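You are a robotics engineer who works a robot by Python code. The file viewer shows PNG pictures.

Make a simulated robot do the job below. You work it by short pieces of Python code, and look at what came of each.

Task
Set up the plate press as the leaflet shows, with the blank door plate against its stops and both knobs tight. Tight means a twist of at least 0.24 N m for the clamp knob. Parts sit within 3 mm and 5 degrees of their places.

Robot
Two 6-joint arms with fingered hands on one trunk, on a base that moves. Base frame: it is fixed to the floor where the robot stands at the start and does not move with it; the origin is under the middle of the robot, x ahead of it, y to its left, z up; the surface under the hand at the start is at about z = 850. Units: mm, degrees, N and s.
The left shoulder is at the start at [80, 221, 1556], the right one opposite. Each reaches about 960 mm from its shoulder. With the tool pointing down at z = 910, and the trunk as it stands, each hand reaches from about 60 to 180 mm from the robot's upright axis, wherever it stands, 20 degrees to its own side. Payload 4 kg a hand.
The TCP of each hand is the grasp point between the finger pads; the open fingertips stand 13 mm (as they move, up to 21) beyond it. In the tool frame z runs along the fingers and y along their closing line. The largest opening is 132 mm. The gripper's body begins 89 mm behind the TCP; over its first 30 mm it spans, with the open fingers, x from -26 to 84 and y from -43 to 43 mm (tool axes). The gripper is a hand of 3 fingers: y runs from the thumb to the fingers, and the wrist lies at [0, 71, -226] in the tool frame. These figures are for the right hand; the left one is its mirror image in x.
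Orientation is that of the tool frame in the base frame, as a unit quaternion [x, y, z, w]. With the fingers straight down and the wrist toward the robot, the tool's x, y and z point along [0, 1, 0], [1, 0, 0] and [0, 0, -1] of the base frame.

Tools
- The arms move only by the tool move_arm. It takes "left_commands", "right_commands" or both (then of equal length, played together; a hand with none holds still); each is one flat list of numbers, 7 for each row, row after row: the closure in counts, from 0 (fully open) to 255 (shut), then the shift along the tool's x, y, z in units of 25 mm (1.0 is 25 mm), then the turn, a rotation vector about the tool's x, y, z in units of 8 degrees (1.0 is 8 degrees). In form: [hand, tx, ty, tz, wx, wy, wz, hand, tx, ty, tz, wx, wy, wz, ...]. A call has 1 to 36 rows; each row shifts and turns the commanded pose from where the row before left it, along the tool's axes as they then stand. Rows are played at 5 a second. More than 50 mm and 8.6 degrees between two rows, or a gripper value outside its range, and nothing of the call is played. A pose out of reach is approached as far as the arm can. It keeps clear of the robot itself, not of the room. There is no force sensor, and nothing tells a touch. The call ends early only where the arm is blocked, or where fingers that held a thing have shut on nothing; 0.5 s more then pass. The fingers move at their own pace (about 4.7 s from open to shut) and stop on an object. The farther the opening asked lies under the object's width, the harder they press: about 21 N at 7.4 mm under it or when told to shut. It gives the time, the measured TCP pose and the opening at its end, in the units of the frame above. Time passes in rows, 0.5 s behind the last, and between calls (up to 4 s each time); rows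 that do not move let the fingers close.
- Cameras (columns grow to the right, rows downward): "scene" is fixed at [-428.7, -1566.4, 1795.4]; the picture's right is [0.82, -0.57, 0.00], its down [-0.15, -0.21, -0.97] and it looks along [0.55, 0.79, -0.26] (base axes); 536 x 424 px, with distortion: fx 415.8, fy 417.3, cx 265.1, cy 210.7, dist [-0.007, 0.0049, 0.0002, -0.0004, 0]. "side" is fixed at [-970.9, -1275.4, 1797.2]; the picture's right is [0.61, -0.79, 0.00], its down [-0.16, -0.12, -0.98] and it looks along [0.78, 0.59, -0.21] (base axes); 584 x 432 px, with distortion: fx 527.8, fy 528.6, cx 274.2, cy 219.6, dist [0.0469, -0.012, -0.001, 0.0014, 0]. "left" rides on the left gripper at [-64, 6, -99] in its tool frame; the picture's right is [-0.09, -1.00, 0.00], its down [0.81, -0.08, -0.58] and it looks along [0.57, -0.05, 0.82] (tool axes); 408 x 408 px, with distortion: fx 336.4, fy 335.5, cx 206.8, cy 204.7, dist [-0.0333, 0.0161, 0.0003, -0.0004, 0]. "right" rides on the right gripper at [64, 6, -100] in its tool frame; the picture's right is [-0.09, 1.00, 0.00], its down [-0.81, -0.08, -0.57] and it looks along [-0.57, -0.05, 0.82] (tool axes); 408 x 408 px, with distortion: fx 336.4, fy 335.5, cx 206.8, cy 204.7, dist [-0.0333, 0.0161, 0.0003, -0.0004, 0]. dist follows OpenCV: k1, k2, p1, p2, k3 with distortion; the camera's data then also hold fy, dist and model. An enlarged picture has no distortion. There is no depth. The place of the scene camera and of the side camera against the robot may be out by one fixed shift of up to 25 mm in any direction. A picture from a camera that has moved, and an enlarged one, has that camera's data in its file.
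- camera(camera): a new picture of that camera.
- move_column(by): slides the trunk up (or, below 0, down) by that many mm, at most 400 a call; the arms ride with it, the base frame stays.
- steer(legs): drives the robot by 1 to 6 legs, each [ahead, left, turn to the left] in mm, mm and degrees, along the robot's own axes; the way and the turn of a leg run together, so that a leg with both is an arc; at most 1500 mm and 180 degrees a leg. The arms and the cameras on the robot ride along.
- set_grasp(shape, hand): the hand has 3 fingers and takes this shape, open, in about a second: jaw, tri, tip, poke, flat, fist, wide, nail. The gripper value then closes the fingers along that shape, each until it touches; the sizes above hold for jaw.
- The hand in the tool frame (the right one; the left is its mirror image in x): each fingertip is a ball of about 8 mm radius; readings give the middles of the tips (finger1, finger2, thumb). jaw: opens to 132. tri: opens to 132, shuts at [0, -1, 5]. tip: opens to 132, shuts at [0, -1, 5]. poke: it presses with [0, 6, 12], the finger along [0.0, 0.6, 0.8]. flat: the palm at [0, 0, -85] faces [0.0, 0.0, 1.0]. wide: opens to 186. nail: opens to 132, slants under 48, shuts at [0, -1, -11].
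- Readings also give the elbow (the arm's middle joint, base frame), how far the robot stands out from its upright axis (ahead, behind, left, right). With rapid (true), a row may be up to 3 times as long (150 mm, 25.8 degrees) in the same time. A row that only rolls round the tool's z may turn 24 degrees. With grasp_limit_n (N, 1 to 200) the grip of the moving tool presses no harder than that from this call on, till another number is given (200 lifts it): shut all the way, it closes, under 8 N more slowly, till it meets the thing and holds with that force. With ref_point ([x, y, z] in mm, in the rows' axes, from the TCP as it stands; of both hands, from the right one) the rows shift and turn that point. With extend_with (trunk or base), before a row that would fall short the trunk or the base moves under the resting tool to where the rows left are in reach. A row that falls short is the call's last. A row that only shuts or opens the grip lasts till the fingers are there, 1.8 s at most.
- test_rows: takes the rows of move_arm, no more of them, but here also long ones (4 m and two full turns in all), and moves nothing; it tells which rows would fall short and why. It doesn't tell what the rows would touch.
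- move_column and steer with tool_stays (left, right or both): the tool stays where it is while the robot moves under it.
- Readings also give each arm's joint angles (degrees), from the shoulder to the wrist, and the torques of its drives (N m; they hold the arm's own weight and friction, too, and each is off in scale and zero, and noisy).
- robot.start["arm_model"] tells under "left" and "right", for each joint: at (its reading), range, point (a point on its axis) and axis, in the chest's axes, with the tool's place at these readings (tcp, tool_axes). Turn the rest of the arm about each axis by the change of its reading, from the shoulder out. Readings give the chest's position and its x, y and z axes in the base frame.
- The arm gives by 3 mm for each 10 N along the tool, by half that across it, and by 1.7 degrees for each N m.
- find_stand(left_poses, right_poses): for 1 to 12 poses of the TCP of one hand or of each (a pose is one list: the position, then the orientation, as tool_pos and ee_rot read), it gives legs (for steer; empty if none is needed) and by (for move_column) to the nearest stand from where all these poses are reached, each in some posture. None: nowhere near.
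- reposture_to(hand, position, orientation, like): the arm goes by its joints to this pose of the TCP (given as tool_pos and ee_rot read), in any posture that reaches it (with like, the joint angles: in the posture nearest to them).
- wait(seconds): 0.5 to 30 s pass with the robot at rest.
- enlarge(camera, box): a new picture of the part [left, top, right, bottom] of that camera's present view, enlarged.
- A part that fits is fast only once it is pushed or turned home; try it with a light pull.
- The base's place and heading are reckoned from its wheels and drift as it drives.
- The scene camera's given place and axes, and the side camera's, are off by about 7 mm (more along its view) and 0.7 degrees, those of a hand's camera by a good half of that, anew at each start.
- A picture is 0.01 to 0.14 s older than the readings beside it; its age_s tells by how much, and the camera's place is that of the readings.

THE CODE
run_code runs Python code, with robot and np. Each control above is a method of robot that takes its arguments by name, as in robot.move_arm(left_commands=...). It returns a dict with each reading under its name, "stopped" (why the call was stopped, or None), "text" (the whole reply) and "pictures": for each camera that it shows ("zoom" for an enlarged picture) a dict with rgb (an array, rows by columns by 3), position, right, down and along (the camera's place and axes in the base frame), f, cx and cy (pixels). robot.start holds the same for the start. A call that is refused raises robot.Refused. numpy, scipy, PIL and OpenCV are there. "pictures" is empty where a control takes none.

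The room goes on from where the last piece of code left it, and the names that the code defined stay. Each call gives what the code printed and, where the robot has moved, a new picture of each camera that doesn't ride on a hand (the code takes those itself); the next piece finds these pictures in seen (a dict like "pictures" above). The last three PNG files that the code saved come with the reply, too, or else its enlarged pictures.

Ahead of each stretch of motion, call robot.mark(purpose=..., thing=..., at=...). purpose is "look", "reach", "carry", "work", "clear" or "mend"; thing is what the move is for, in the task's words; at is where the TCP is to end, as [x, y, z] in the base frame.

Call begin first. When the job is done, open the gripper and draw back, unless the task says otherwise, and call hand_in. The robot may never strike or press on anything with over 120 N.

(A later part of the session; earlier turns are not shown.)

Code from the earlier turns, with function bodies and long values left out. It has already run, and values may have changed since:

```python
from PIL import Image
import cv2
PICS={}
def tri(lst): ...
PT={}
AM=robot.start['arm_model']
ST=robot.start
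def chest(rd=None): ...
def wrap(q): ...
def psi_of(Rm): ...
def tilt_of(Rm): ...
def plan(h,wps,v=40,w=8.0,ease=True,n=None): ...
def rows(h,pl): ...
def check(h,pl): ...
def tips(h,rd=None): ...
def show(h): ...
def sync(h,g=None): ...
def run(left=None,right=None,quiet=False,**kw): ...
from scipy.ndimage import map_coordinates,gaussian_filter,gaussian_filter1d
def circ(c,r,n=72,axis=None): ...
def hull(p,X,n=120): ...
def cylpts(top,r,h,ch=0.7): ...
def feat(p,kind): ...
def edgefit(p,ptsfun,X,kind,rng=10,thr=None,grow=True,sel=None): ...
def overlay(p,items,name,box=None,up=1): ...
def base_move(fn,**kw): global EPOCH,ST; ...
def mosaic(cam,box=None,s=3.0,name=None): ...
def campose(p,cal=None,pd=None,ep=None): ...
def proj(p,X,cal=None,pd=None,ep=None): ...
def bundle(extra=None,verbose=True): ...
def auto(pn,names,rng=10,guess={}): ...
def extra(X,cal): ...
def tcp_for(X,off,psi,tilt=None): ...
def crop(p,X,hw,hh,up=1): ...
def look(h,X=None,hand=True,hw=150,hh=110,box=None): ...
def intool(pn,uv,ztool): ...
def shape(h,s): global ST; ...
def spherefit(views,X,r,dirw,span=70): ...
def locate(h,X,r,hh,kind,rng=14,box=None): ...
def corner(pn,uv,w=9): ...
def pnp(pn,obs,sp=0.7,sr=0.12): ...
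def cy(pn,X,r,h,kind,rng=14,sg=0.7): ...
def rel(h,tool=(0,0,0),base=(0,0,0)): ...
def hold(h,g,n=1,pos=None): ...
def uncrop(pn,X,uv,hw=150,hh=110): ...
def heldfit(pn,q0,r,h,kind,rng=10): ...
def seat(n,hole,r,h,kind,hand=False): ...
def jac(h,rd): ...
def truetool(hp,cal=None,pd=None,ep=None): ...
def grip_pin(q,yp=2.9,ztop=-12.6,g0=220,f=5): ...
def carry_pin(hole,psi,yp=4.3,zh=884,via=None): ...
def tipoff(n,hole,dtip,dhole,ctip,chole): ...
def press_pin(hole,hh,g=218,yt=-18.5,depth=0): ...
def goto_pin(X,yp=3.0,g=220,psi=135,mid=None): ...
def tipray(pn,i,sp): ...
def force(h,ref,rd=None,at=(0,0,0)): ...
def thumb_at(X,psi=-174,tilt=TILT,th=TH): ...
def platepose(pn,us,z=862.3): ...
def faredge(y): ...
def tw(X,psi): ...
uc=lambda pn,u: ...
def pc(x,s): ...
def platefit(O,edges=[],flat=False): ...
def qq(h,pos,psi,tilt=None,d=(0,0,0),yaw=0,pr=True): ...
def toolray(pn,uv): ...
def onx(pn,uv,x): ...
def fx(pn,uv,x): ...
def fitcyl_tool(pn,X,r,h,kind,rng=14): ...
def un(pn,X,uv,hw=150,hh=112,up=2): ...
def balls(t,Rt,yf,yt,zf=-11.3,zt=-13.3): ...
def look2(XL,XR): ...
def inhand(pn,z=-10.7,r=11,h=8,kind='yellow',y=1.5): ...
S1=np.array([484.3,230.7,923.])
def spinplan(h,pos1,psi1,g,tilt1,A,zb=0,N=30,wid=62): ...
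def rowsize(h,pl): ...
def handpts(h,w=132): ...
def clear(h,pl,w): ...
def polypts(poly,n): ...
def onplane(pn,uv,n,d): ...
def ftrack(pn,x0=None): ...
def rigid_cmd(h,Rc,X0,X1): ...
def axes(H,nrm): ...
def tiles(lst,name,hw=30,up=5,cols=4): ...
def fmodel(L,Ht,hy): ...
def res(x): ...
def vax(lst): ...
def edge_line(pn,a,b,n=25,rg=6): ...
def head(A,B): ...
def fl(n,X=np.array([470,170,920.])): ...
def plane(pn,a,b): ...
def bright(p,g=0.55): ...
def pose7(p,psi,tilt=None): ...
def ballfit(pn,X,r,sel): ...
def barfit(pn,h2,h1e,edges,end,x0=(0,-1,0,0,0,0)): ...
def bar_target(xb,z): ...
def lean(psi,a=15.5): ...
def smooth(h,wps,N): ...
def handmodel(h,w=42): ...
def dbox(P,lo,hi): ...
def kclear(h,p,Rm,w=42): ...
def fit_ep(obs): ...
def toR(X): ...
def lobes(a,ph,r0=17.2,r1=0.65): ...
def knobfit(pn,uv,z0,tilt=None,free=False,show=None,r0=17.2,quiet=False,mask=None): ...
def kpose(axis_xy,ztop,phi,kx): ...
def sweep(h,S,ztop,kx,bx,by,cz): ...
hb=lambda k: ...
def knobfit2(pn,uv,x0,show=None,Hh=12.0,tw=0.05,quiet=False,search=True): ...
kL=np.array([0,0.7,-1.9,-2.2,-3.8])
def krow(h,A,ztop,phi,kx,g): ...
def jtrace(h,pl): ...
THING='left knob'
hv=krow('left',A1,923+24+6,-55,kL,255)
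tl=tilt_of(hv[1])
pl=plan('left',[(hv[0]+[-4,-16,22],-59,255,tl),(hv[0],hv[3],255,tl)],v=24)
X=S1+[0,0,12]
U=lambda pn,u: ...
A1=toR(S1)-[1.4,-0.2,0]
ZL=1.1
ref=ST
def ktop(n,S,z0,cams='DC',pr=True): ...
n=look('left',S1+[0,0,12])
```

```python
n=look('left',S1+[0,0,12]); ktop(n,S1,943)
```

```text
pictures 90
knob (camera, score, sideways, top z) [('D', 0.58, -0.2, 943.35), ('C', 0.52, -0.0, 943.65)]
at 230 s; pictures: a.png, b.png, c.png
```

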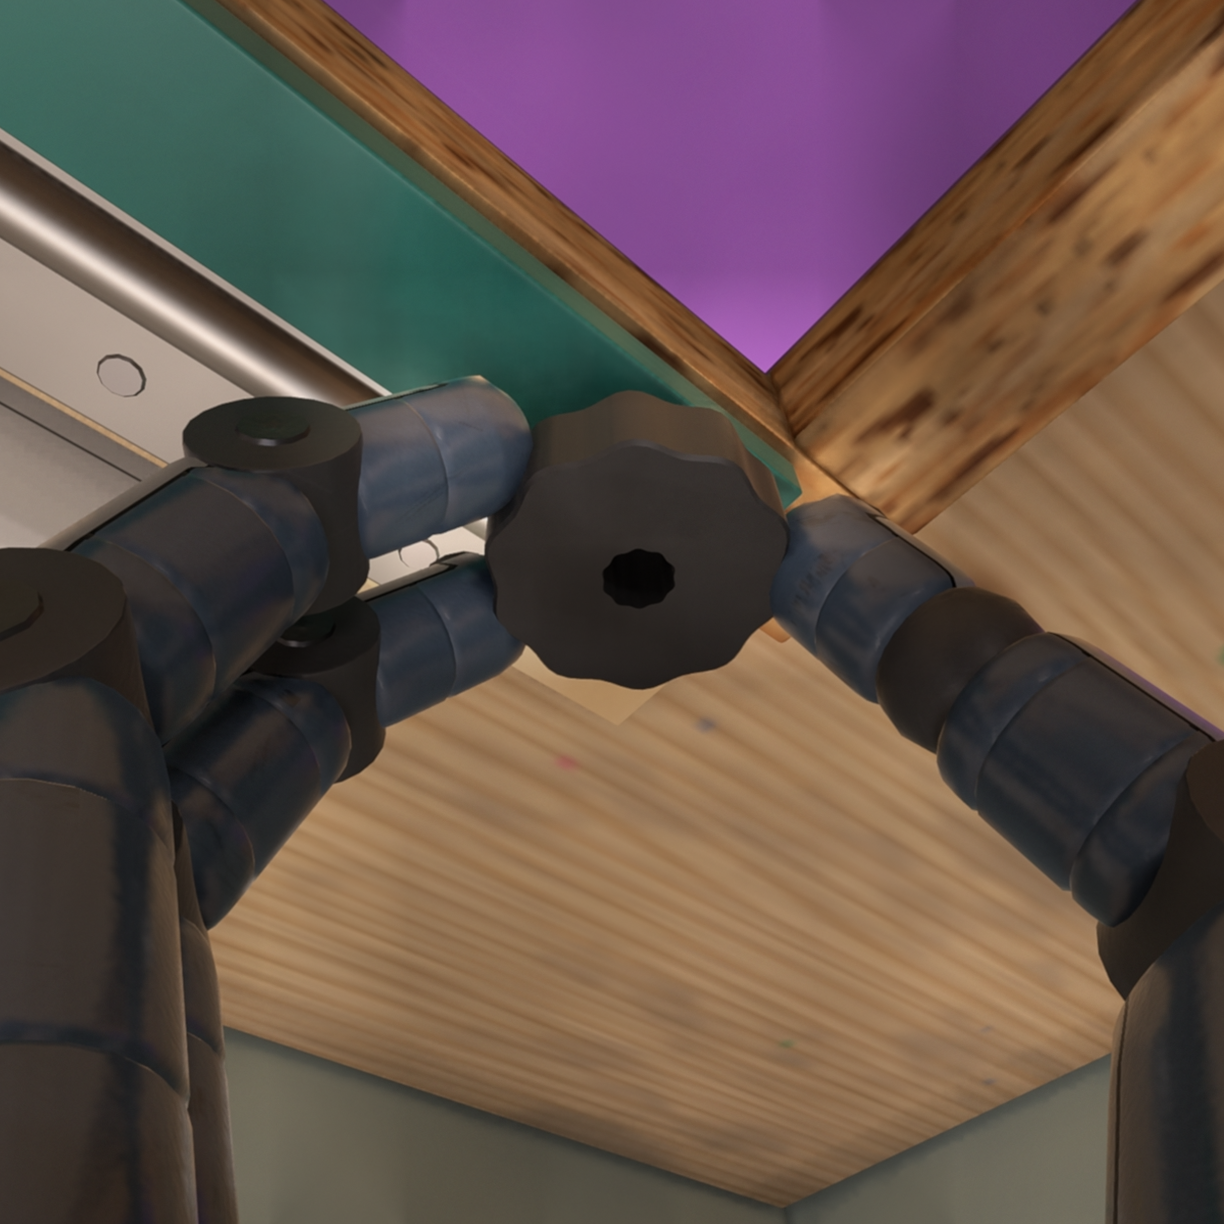

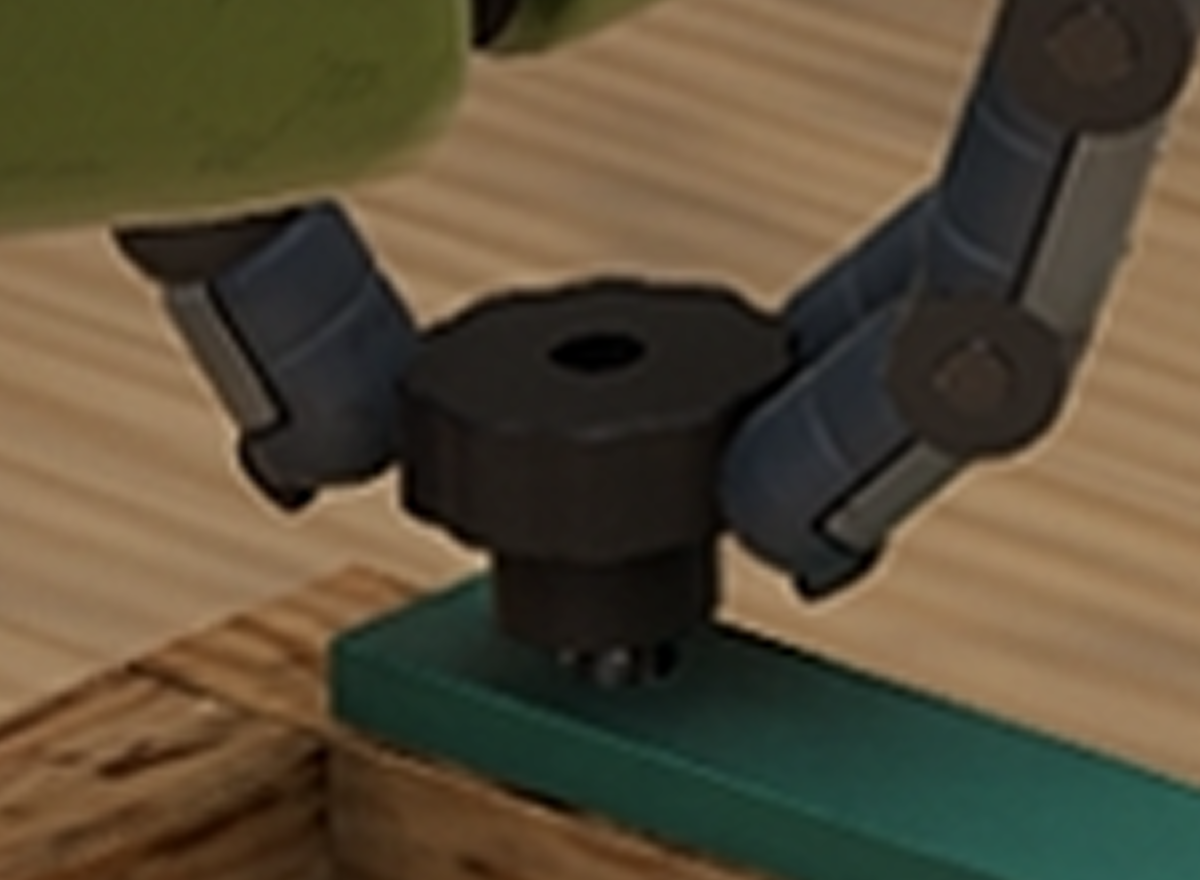

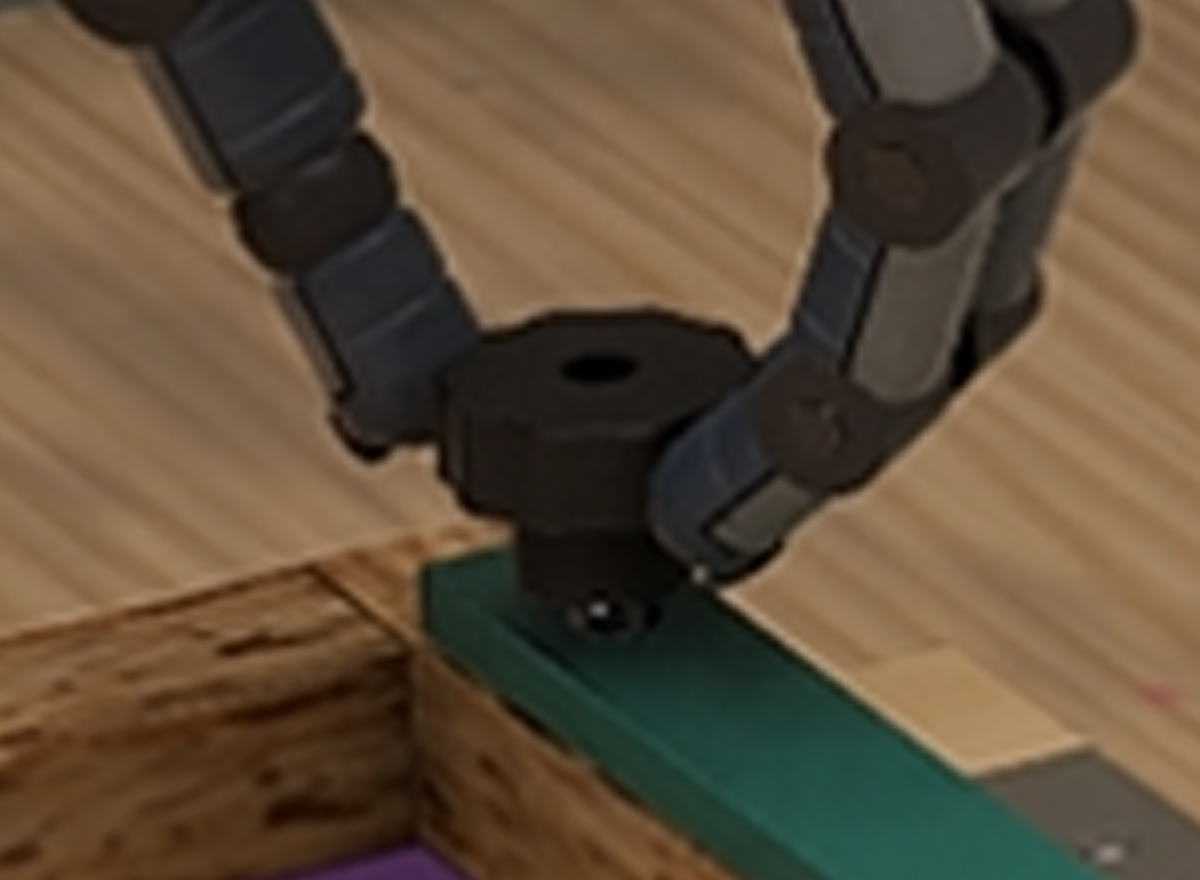

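```python
def prof(N):
    a=np.ones(N)
    if N>=6: a[0]=a[-1]=0.35; a[1]=a[-2]=0.75
    elif N>=3: a[0]=a[-1]=0.5
    return np.cumsum(a)/a.sum()
REF=dict(ST)
s=prof(18)
pl=[krow('left',A1,943.5-1.6*min(1,(i+1)/3)-0.5*x,-55-128*x,kL,255) for i,x in enumerate(s)]
print(rowsize('left',pl)); check('left',pl)
robot.mark(purpose='work',thing='left clamp knob',at=[float(v) for v in pl[-1][0]])
run(left=pl)
print(force('left',REF)); print(ST['left_fingertips'],ST['left_joint torques'],ST['left_joint angles'])
n=look('left',S1+[0,0,12]); ktop(n,S1,942)
```

```text
(np.float64(0.574405992862006), np.float64(7.90123456790128))
left rows 18 margins [ 8 10 12 14 18 21 25 30 35 40 45 50 55 48 38 27 17 13] q end [ -18.52    8.04    0.     78.55  -10.2   -45.25 -159.07]
every row is in reach
left t 234.2 pos [481.  235.4 941.6] err [ 1.24 -0.44  2.07] psi 177.16 tilt [-3.45 -2.02] w 28.9 tips [[-12.0, 21.8, 5.2], [12.0, 21.1, 4.7], [0.1, -22.4, 3.8]] 
   q [-18.9, 7.6, 0.0, 79.7, -11.1, -46.0, -158.4] tau [-0.53, 7.15, 1.43, 4.92, -0.23, -0.25, -0.43] chest [-80.7, 167.6, 1585.7]
  >> left joints allow a turn about the tool's z of: [0.0, -340.0]
[-1.11 -1.13 -0.27]
[[-12.0, 21.8, 5.2], [12.0, 21.1, 4.7], [0.1, -22.4, 3.8]] [-0.53, 7.15, 1.43, 4.92, -0.23, -0.25, -0.43] [-18.9, 7.6, 0.0, 79.7, -11.1, -46.0, -158.4]
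pictures 91
knob (camera, score, sideways, top z) [('D', 0.61, -0.0, 942.95), ('C', 0.56, -0.1, 943.25)]
at 234 s; pictures: scene, side, a.png, b.png, c.png
```

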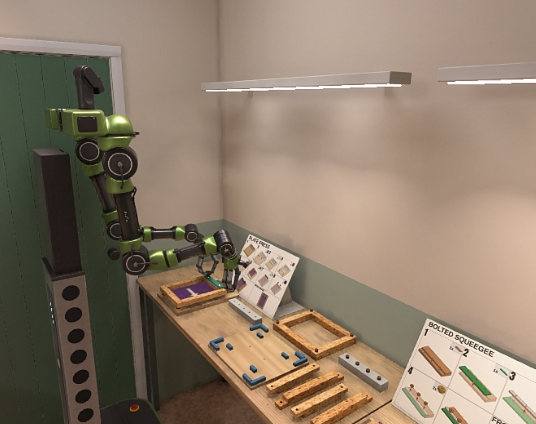

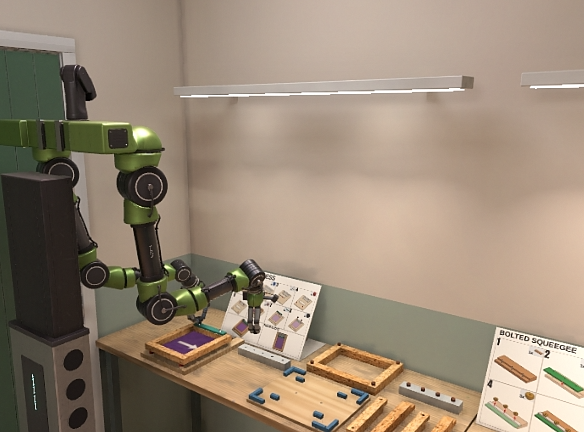

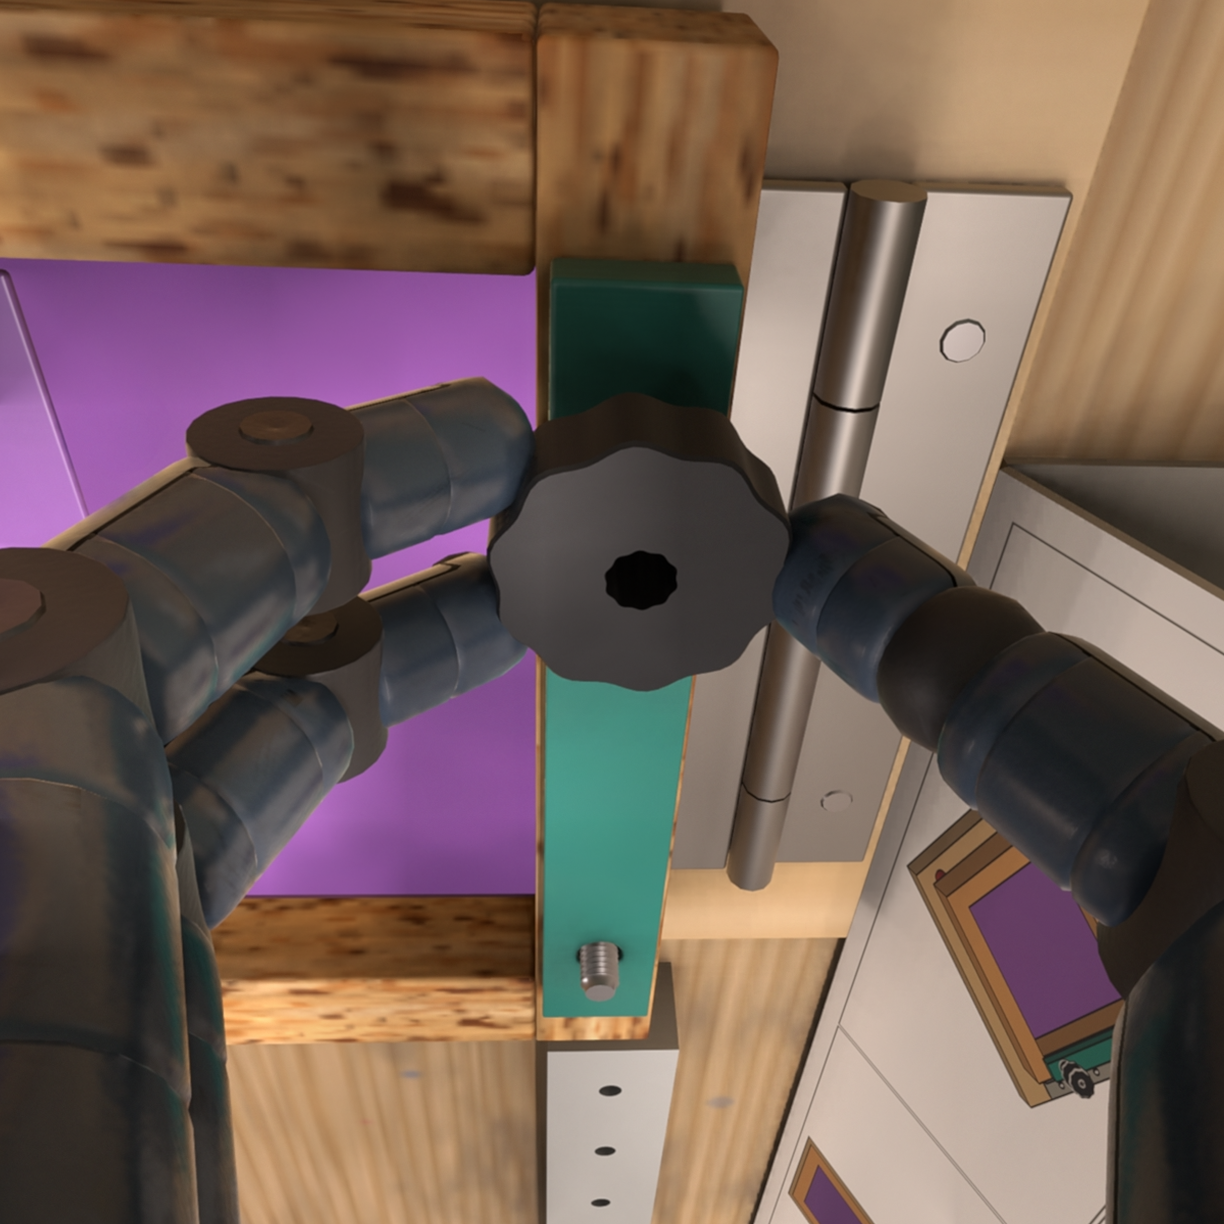

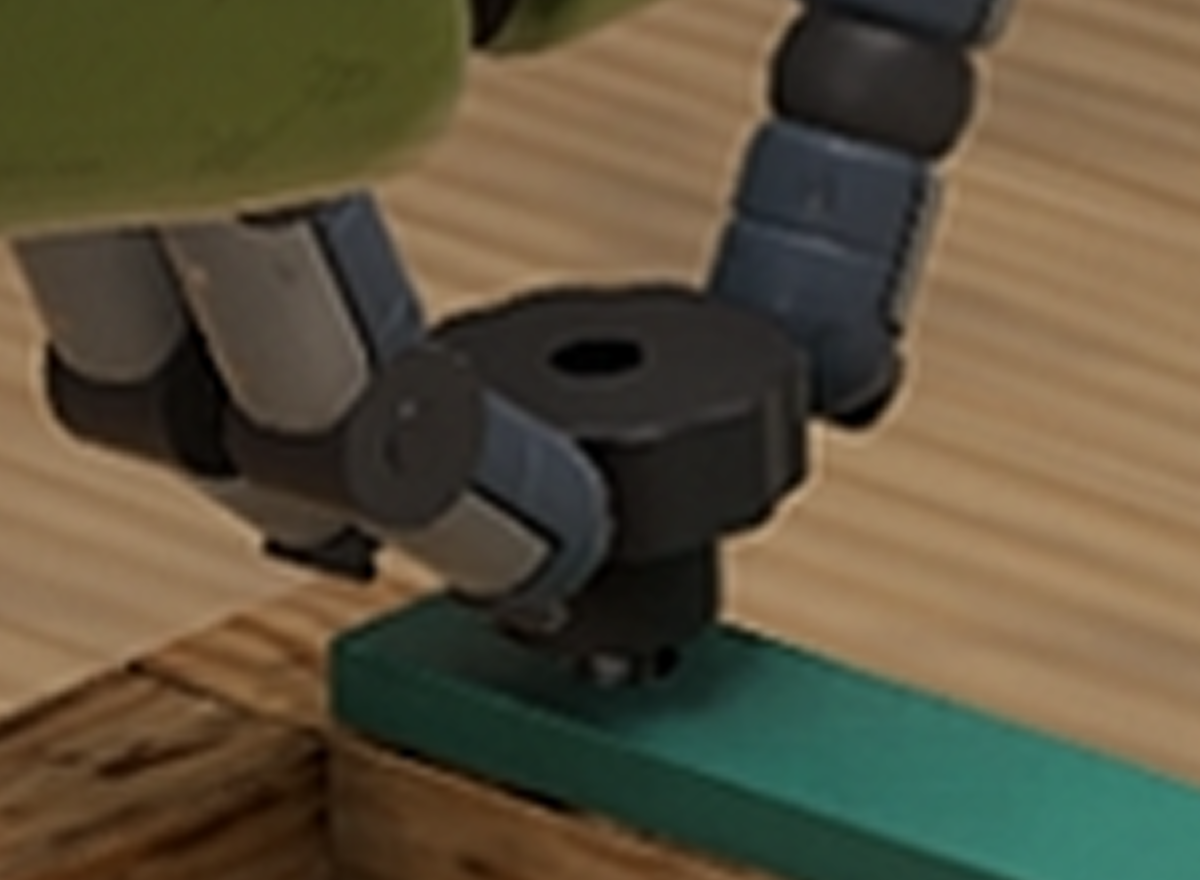

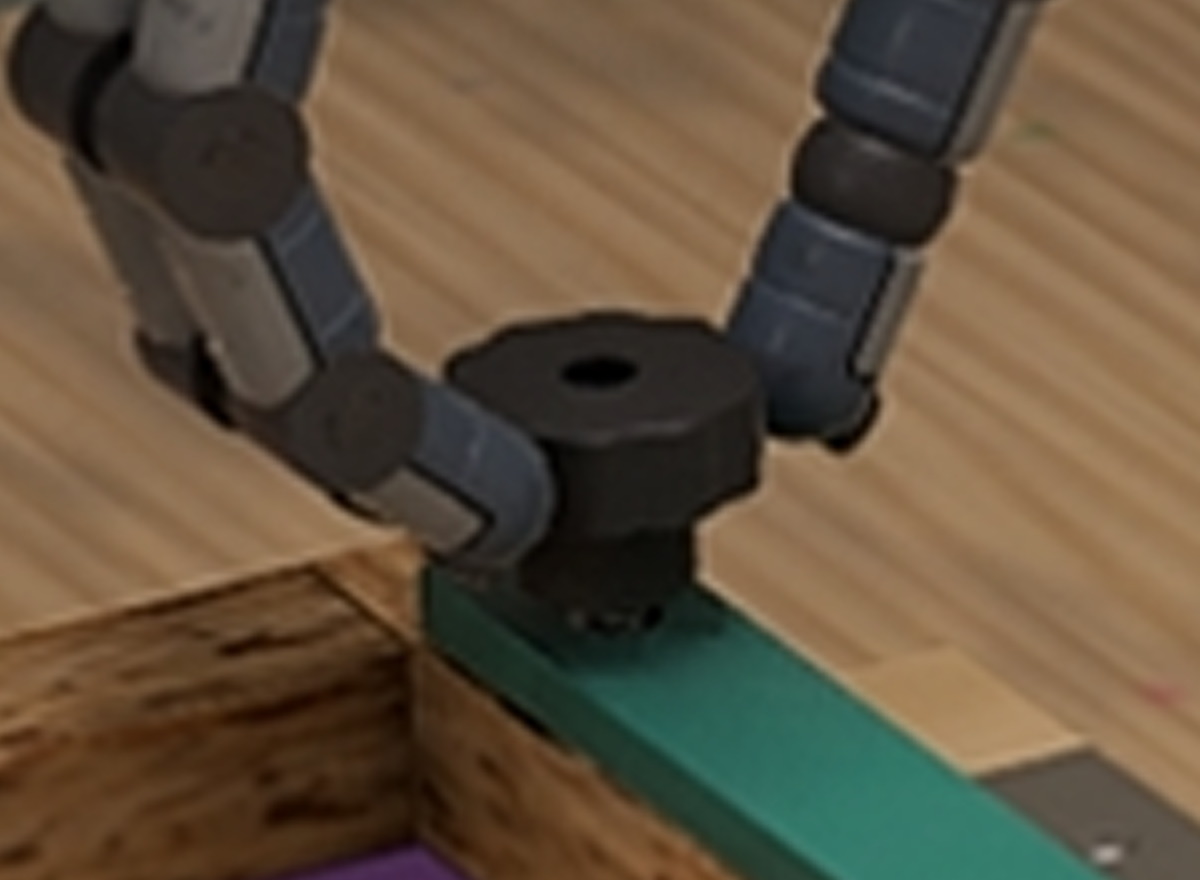

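```python
c,C=chest(); print(c)
for lean in (0,2,4,6):
    kx=np.array([0,0.9,-1.5,lean,0])
    pl=[krow('left',A1,943,ph,kx,160) for ph in np.arange(-183,156,13)]
    Q=jtrace('left',pl); print(lean,'j5min',Q[:,4].min().round(1),'elbow min',Q[:,2].min().round(1),'j6',Q[0,5].round(),Q[-3:,5].round(),Q[:,6].min())
print(AM['left']['range'])
x=knobfit2('H91',(641,580),[0,0.7,-1.9,-2.2,-3.8,0],show='a.png')
x=knobfit2('H90',(639,578),[0,0.7,-1.9,-2.2,-3.8,0])
m=mosaic('left',box=[170,295,230,350],s=6,name='stud'); Image.fromarray(cv2.resize(m['rgb'],None,fx=3,fy=3,interpolation=cv2.INTER_CUBIC)).save('b.png')
```

```text
[ -80.7  167.6 1585.7]
0 j5min -107.8 elbow min 26.1 j6 -157.0 [132. 149. 168.] 1.0
2 j5min -109.7 elbow min 34.0 j6 -158.0 [134. 150. 169.] 1.0
4 j5min -110.4 elbow min 39.6 j6 -159.0 [135. 151. 169.] 1.0
6 j5min -110.5 elbow min 44.3 j6 -160.0 [137. 153. 170.] 1.0
[[-107.0, 107.0], [-66.0, 124.0], [0.0, 0.0], [2.0, 147.0], [-164.0, 164.0], [-115.0, 115.0], [-172.0, 172.0]]
H91 knob [-1.55  0.68 -4.62 -2.84 -4.8  26.93] inl 99 base [484.54 231.75 946.58]
H90 knob [-1.58  0.96 -4.36 -2.88 -4.96 28.2 ] inl 103 base [483.57 229.06 945.52]
at 234 s; pictures: a.png, b.png
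```

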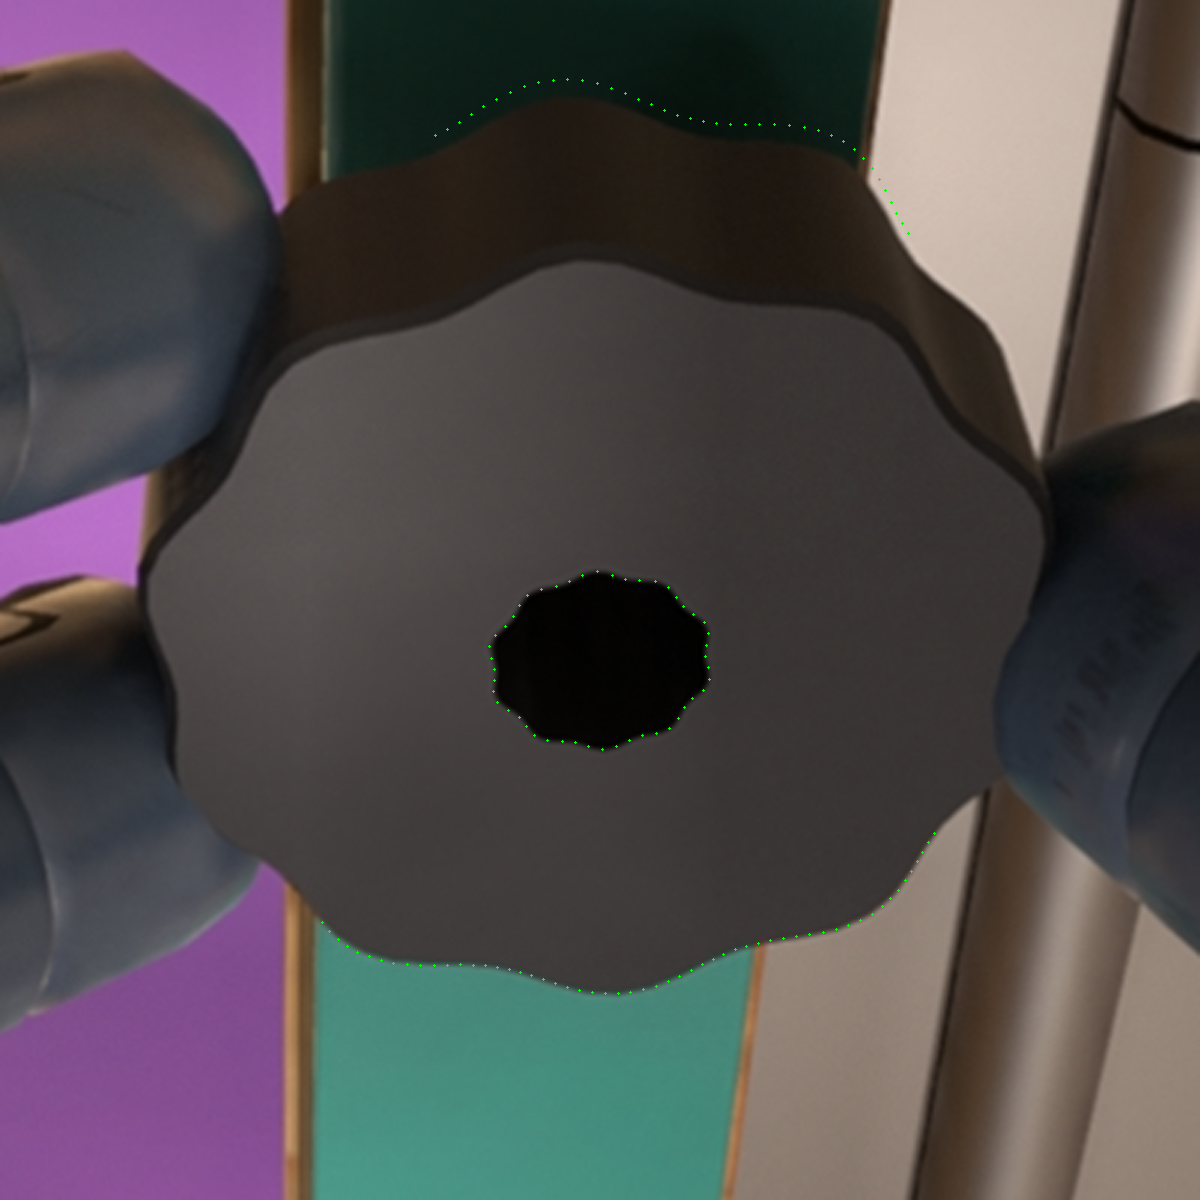

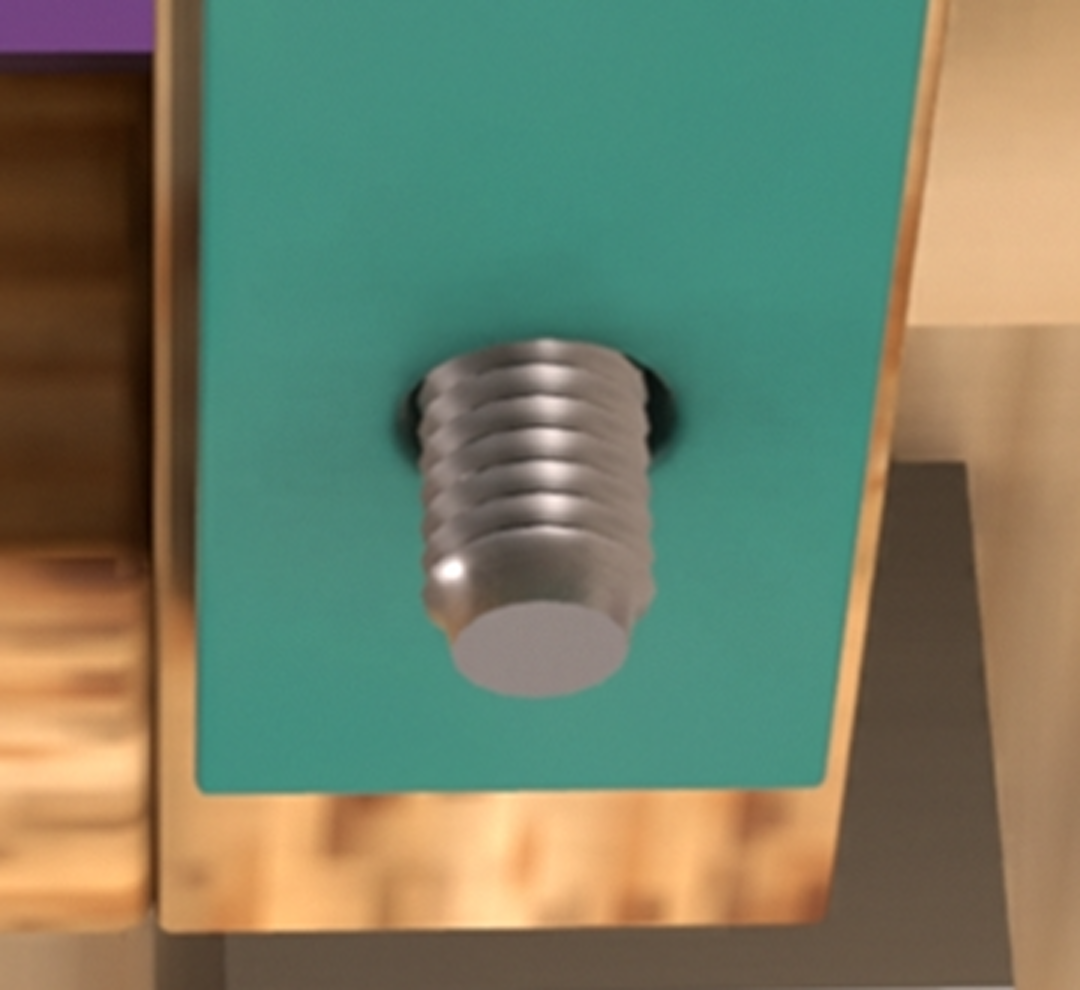

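```python
kU=np.array([0,1.25,-1.5,3,0])
def windback(h,A,z0,z1,ph0,ph1,k0,k1,N=20,g=160,g1=174):
    s=prof(N); pl=hold(h,g+10)
    for i,x in enumerate(s):
        u=min(1,x/0.25); pl.append(krow(h,A,z0+(z1-z0)*u,ph0+(ph1-ph0)*x,k0+(k1-k0)*u,g if i<N-2 else g1))
    return pl
pl=windback('left',A1,941.4,943.1,-183,141,kL,kU)
print(rowsize('left',pl)); check('left',pl)
robot.mark(purpose='work',thing='left clamp knob',at=[float(v) for v in pl[-1][0]])
run(left=pl,rapid=True); FREE141=dict(ST)
n=look('left',S1+[0,0,12]); ktop(n,S1,942)
```

```text
(np.float64(0.5727040140219025), np.float64(17.836120887985174))
left rows 21 margins [13 23 41 50 39 29 20 13  9  6  5  5  7 11 17 25 34 44 46 30 22] q end [-15.38  12.43   0.    74.18  17.83 -53.5  149.56]
every row is in reach
left t 239.9 pos [481.4 235.  942.8] err [ 1.5  -0.27  1.26] psi 140.82 tilt [1.79 2.37] w 41.7 tips [[-12.8, 27.9, 5.1], [11.4, 29.0, 4.3], [-0.2, -29.7, 4.5]] 
   q [-15.3, 11.8, 0.0, 75.6, 18.0, -54.3, 149.4] tau [-3.46, 10.0, 1.6, 5.54, 0.06, 0.41, -0.26] chest [-80.7, 168.1, 1585.7]
  >> left joints allow a turn about the tool's z of: [140.0, -10.0]
pictures 92
knob (camera, score, sideways, top z) [('D', 0.57, -0.0, 942.95), ('C', 0.51, -0.1, 943.25)]
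at 240 s; pictures: scene, side, a.png, b.png, c.png
```

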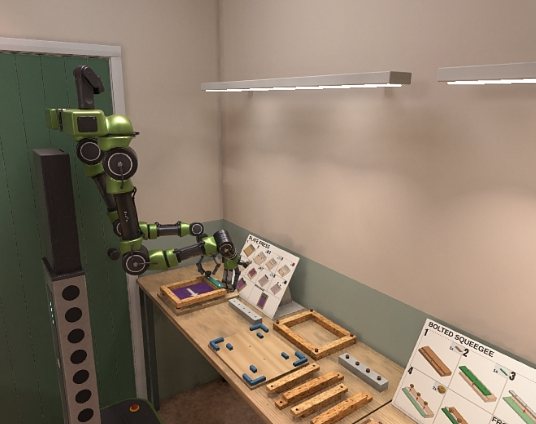

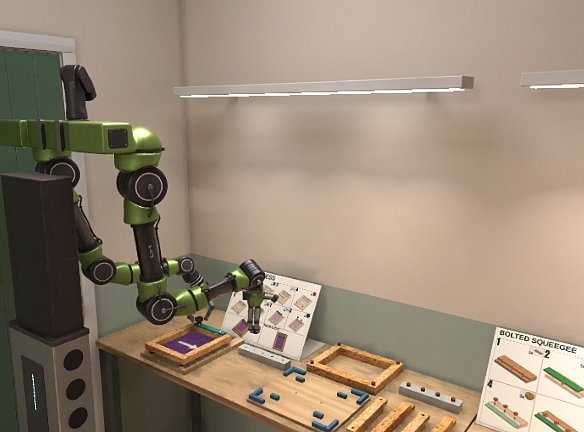

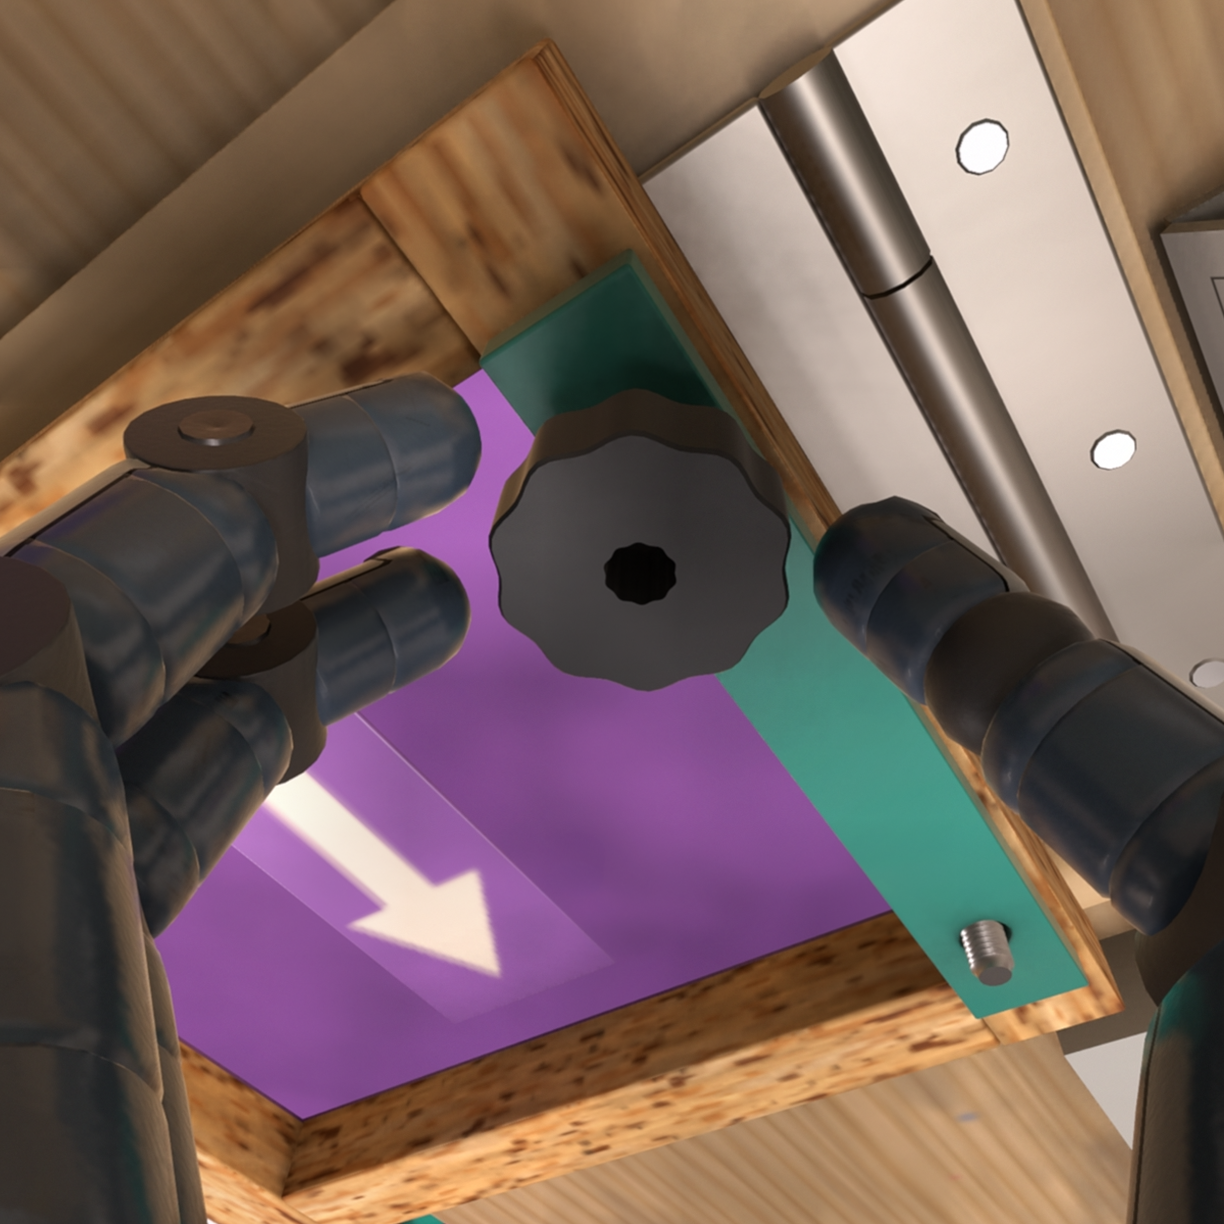

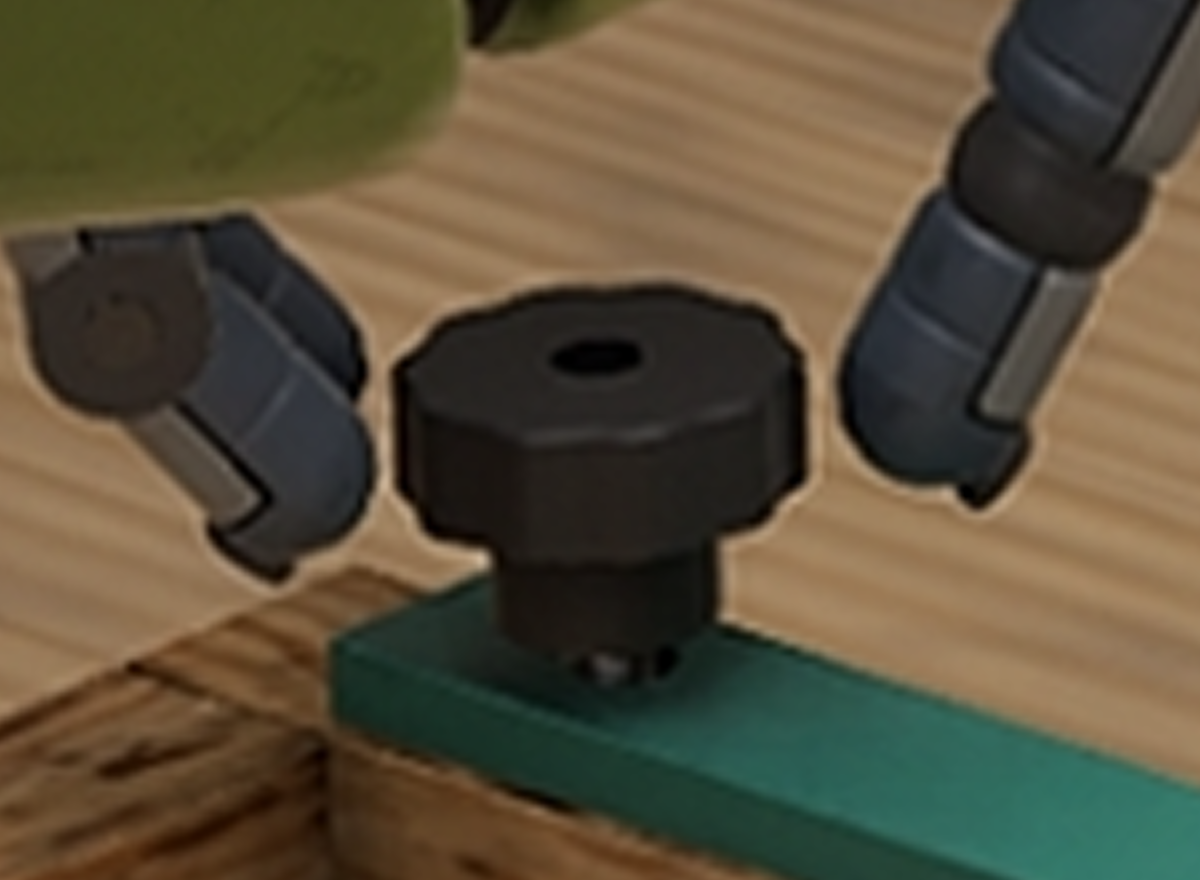

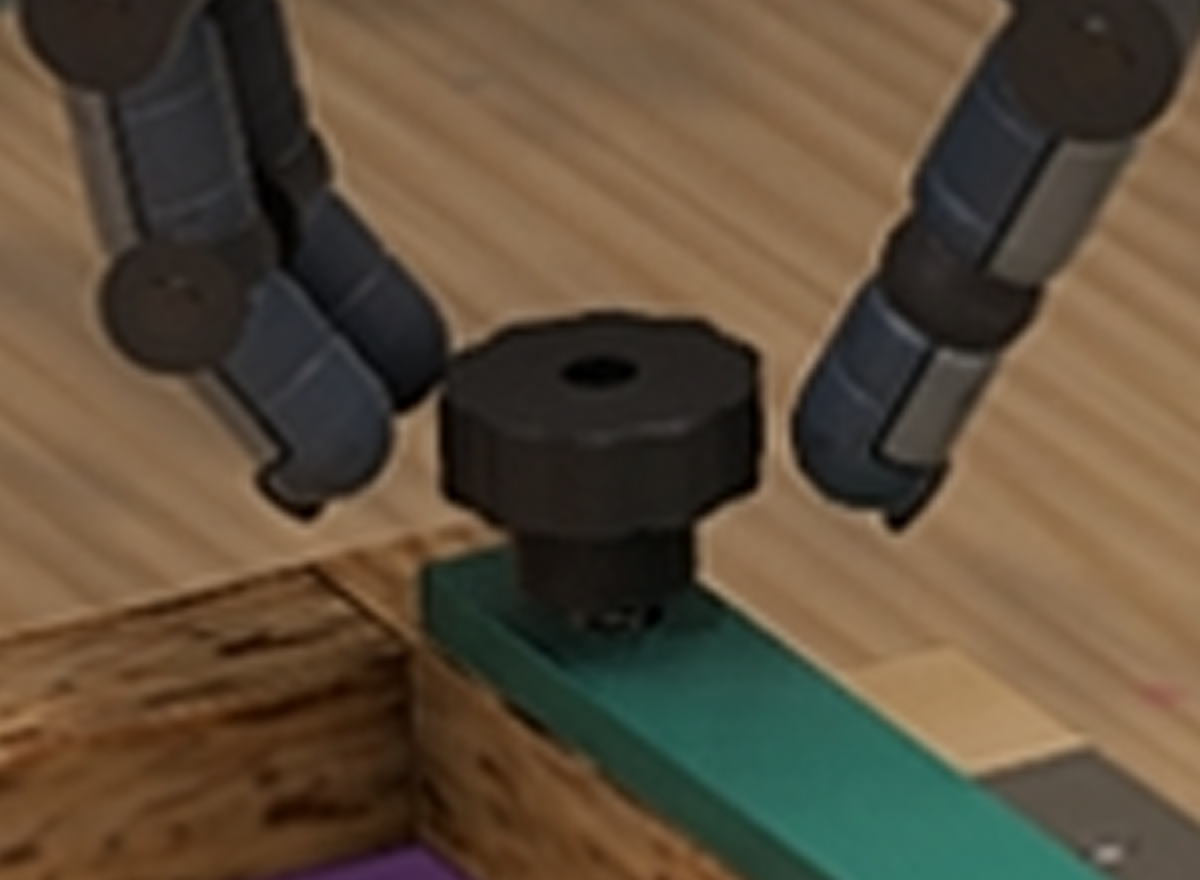

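```python
def stroke(h,A,z0,ph0,ph1,kx,step=12.5,pitch=1.25,close=True):
    N=int(np.ceil(abs(ph1-ph0)/step+1.8)); pl=hold(h,255) if close else []
    return pl+[krow(h,A,z0+pitch*(ph1-ph0)*x/360,ph0+(ph1-ph0)*x,kx,255) for x in prof(N)]
pl=stroke('left',A1,942.8,141,-183,kU)
print(rowsize('left',pl),len(pl))
robot.mark(purpose='work',thing='left clamp knob',at=[float(v) for v in pl[-1][0]])
run(left=pl,rapid=True); FREEEND=dict(ST)
n=look('left',S1+[0,0,12]); ktop(n,S1,942)
```

```text
(np.float64(0.3271822189109291), np.float64(12.366412213740505)) 29
left t 247.3 pos [481.8 235.5 942.5] err [ 1.64 -0.45  2.39] psi 176.84 tilt [0.41 3.07] w 27.8 tips [[-11.7, 20.4, 4.4], [11.7, 20.8, 5.0], [-0.3, -21.9, 4.0]] 
   q [-19.8, 11.5, 0.0, 75.9, -12.5, -52.1, -159.3] tau [-1.05, 10.8, 1.67, 6.98, -0.55, 0.57, -0.45] chest [-80.4, 167.8, 1585.6]
  >> left joints allow a turn about the tool's z of: [0.0, -140.0]
pictures 93
knob (camera, score, sideways, top z) [('D', 0.56, 0.1, 941.8), ('C', 0.55, -0.1, 942.1)]
at 247 s; pictures: scene, side, a.png, b.png, c.png
```

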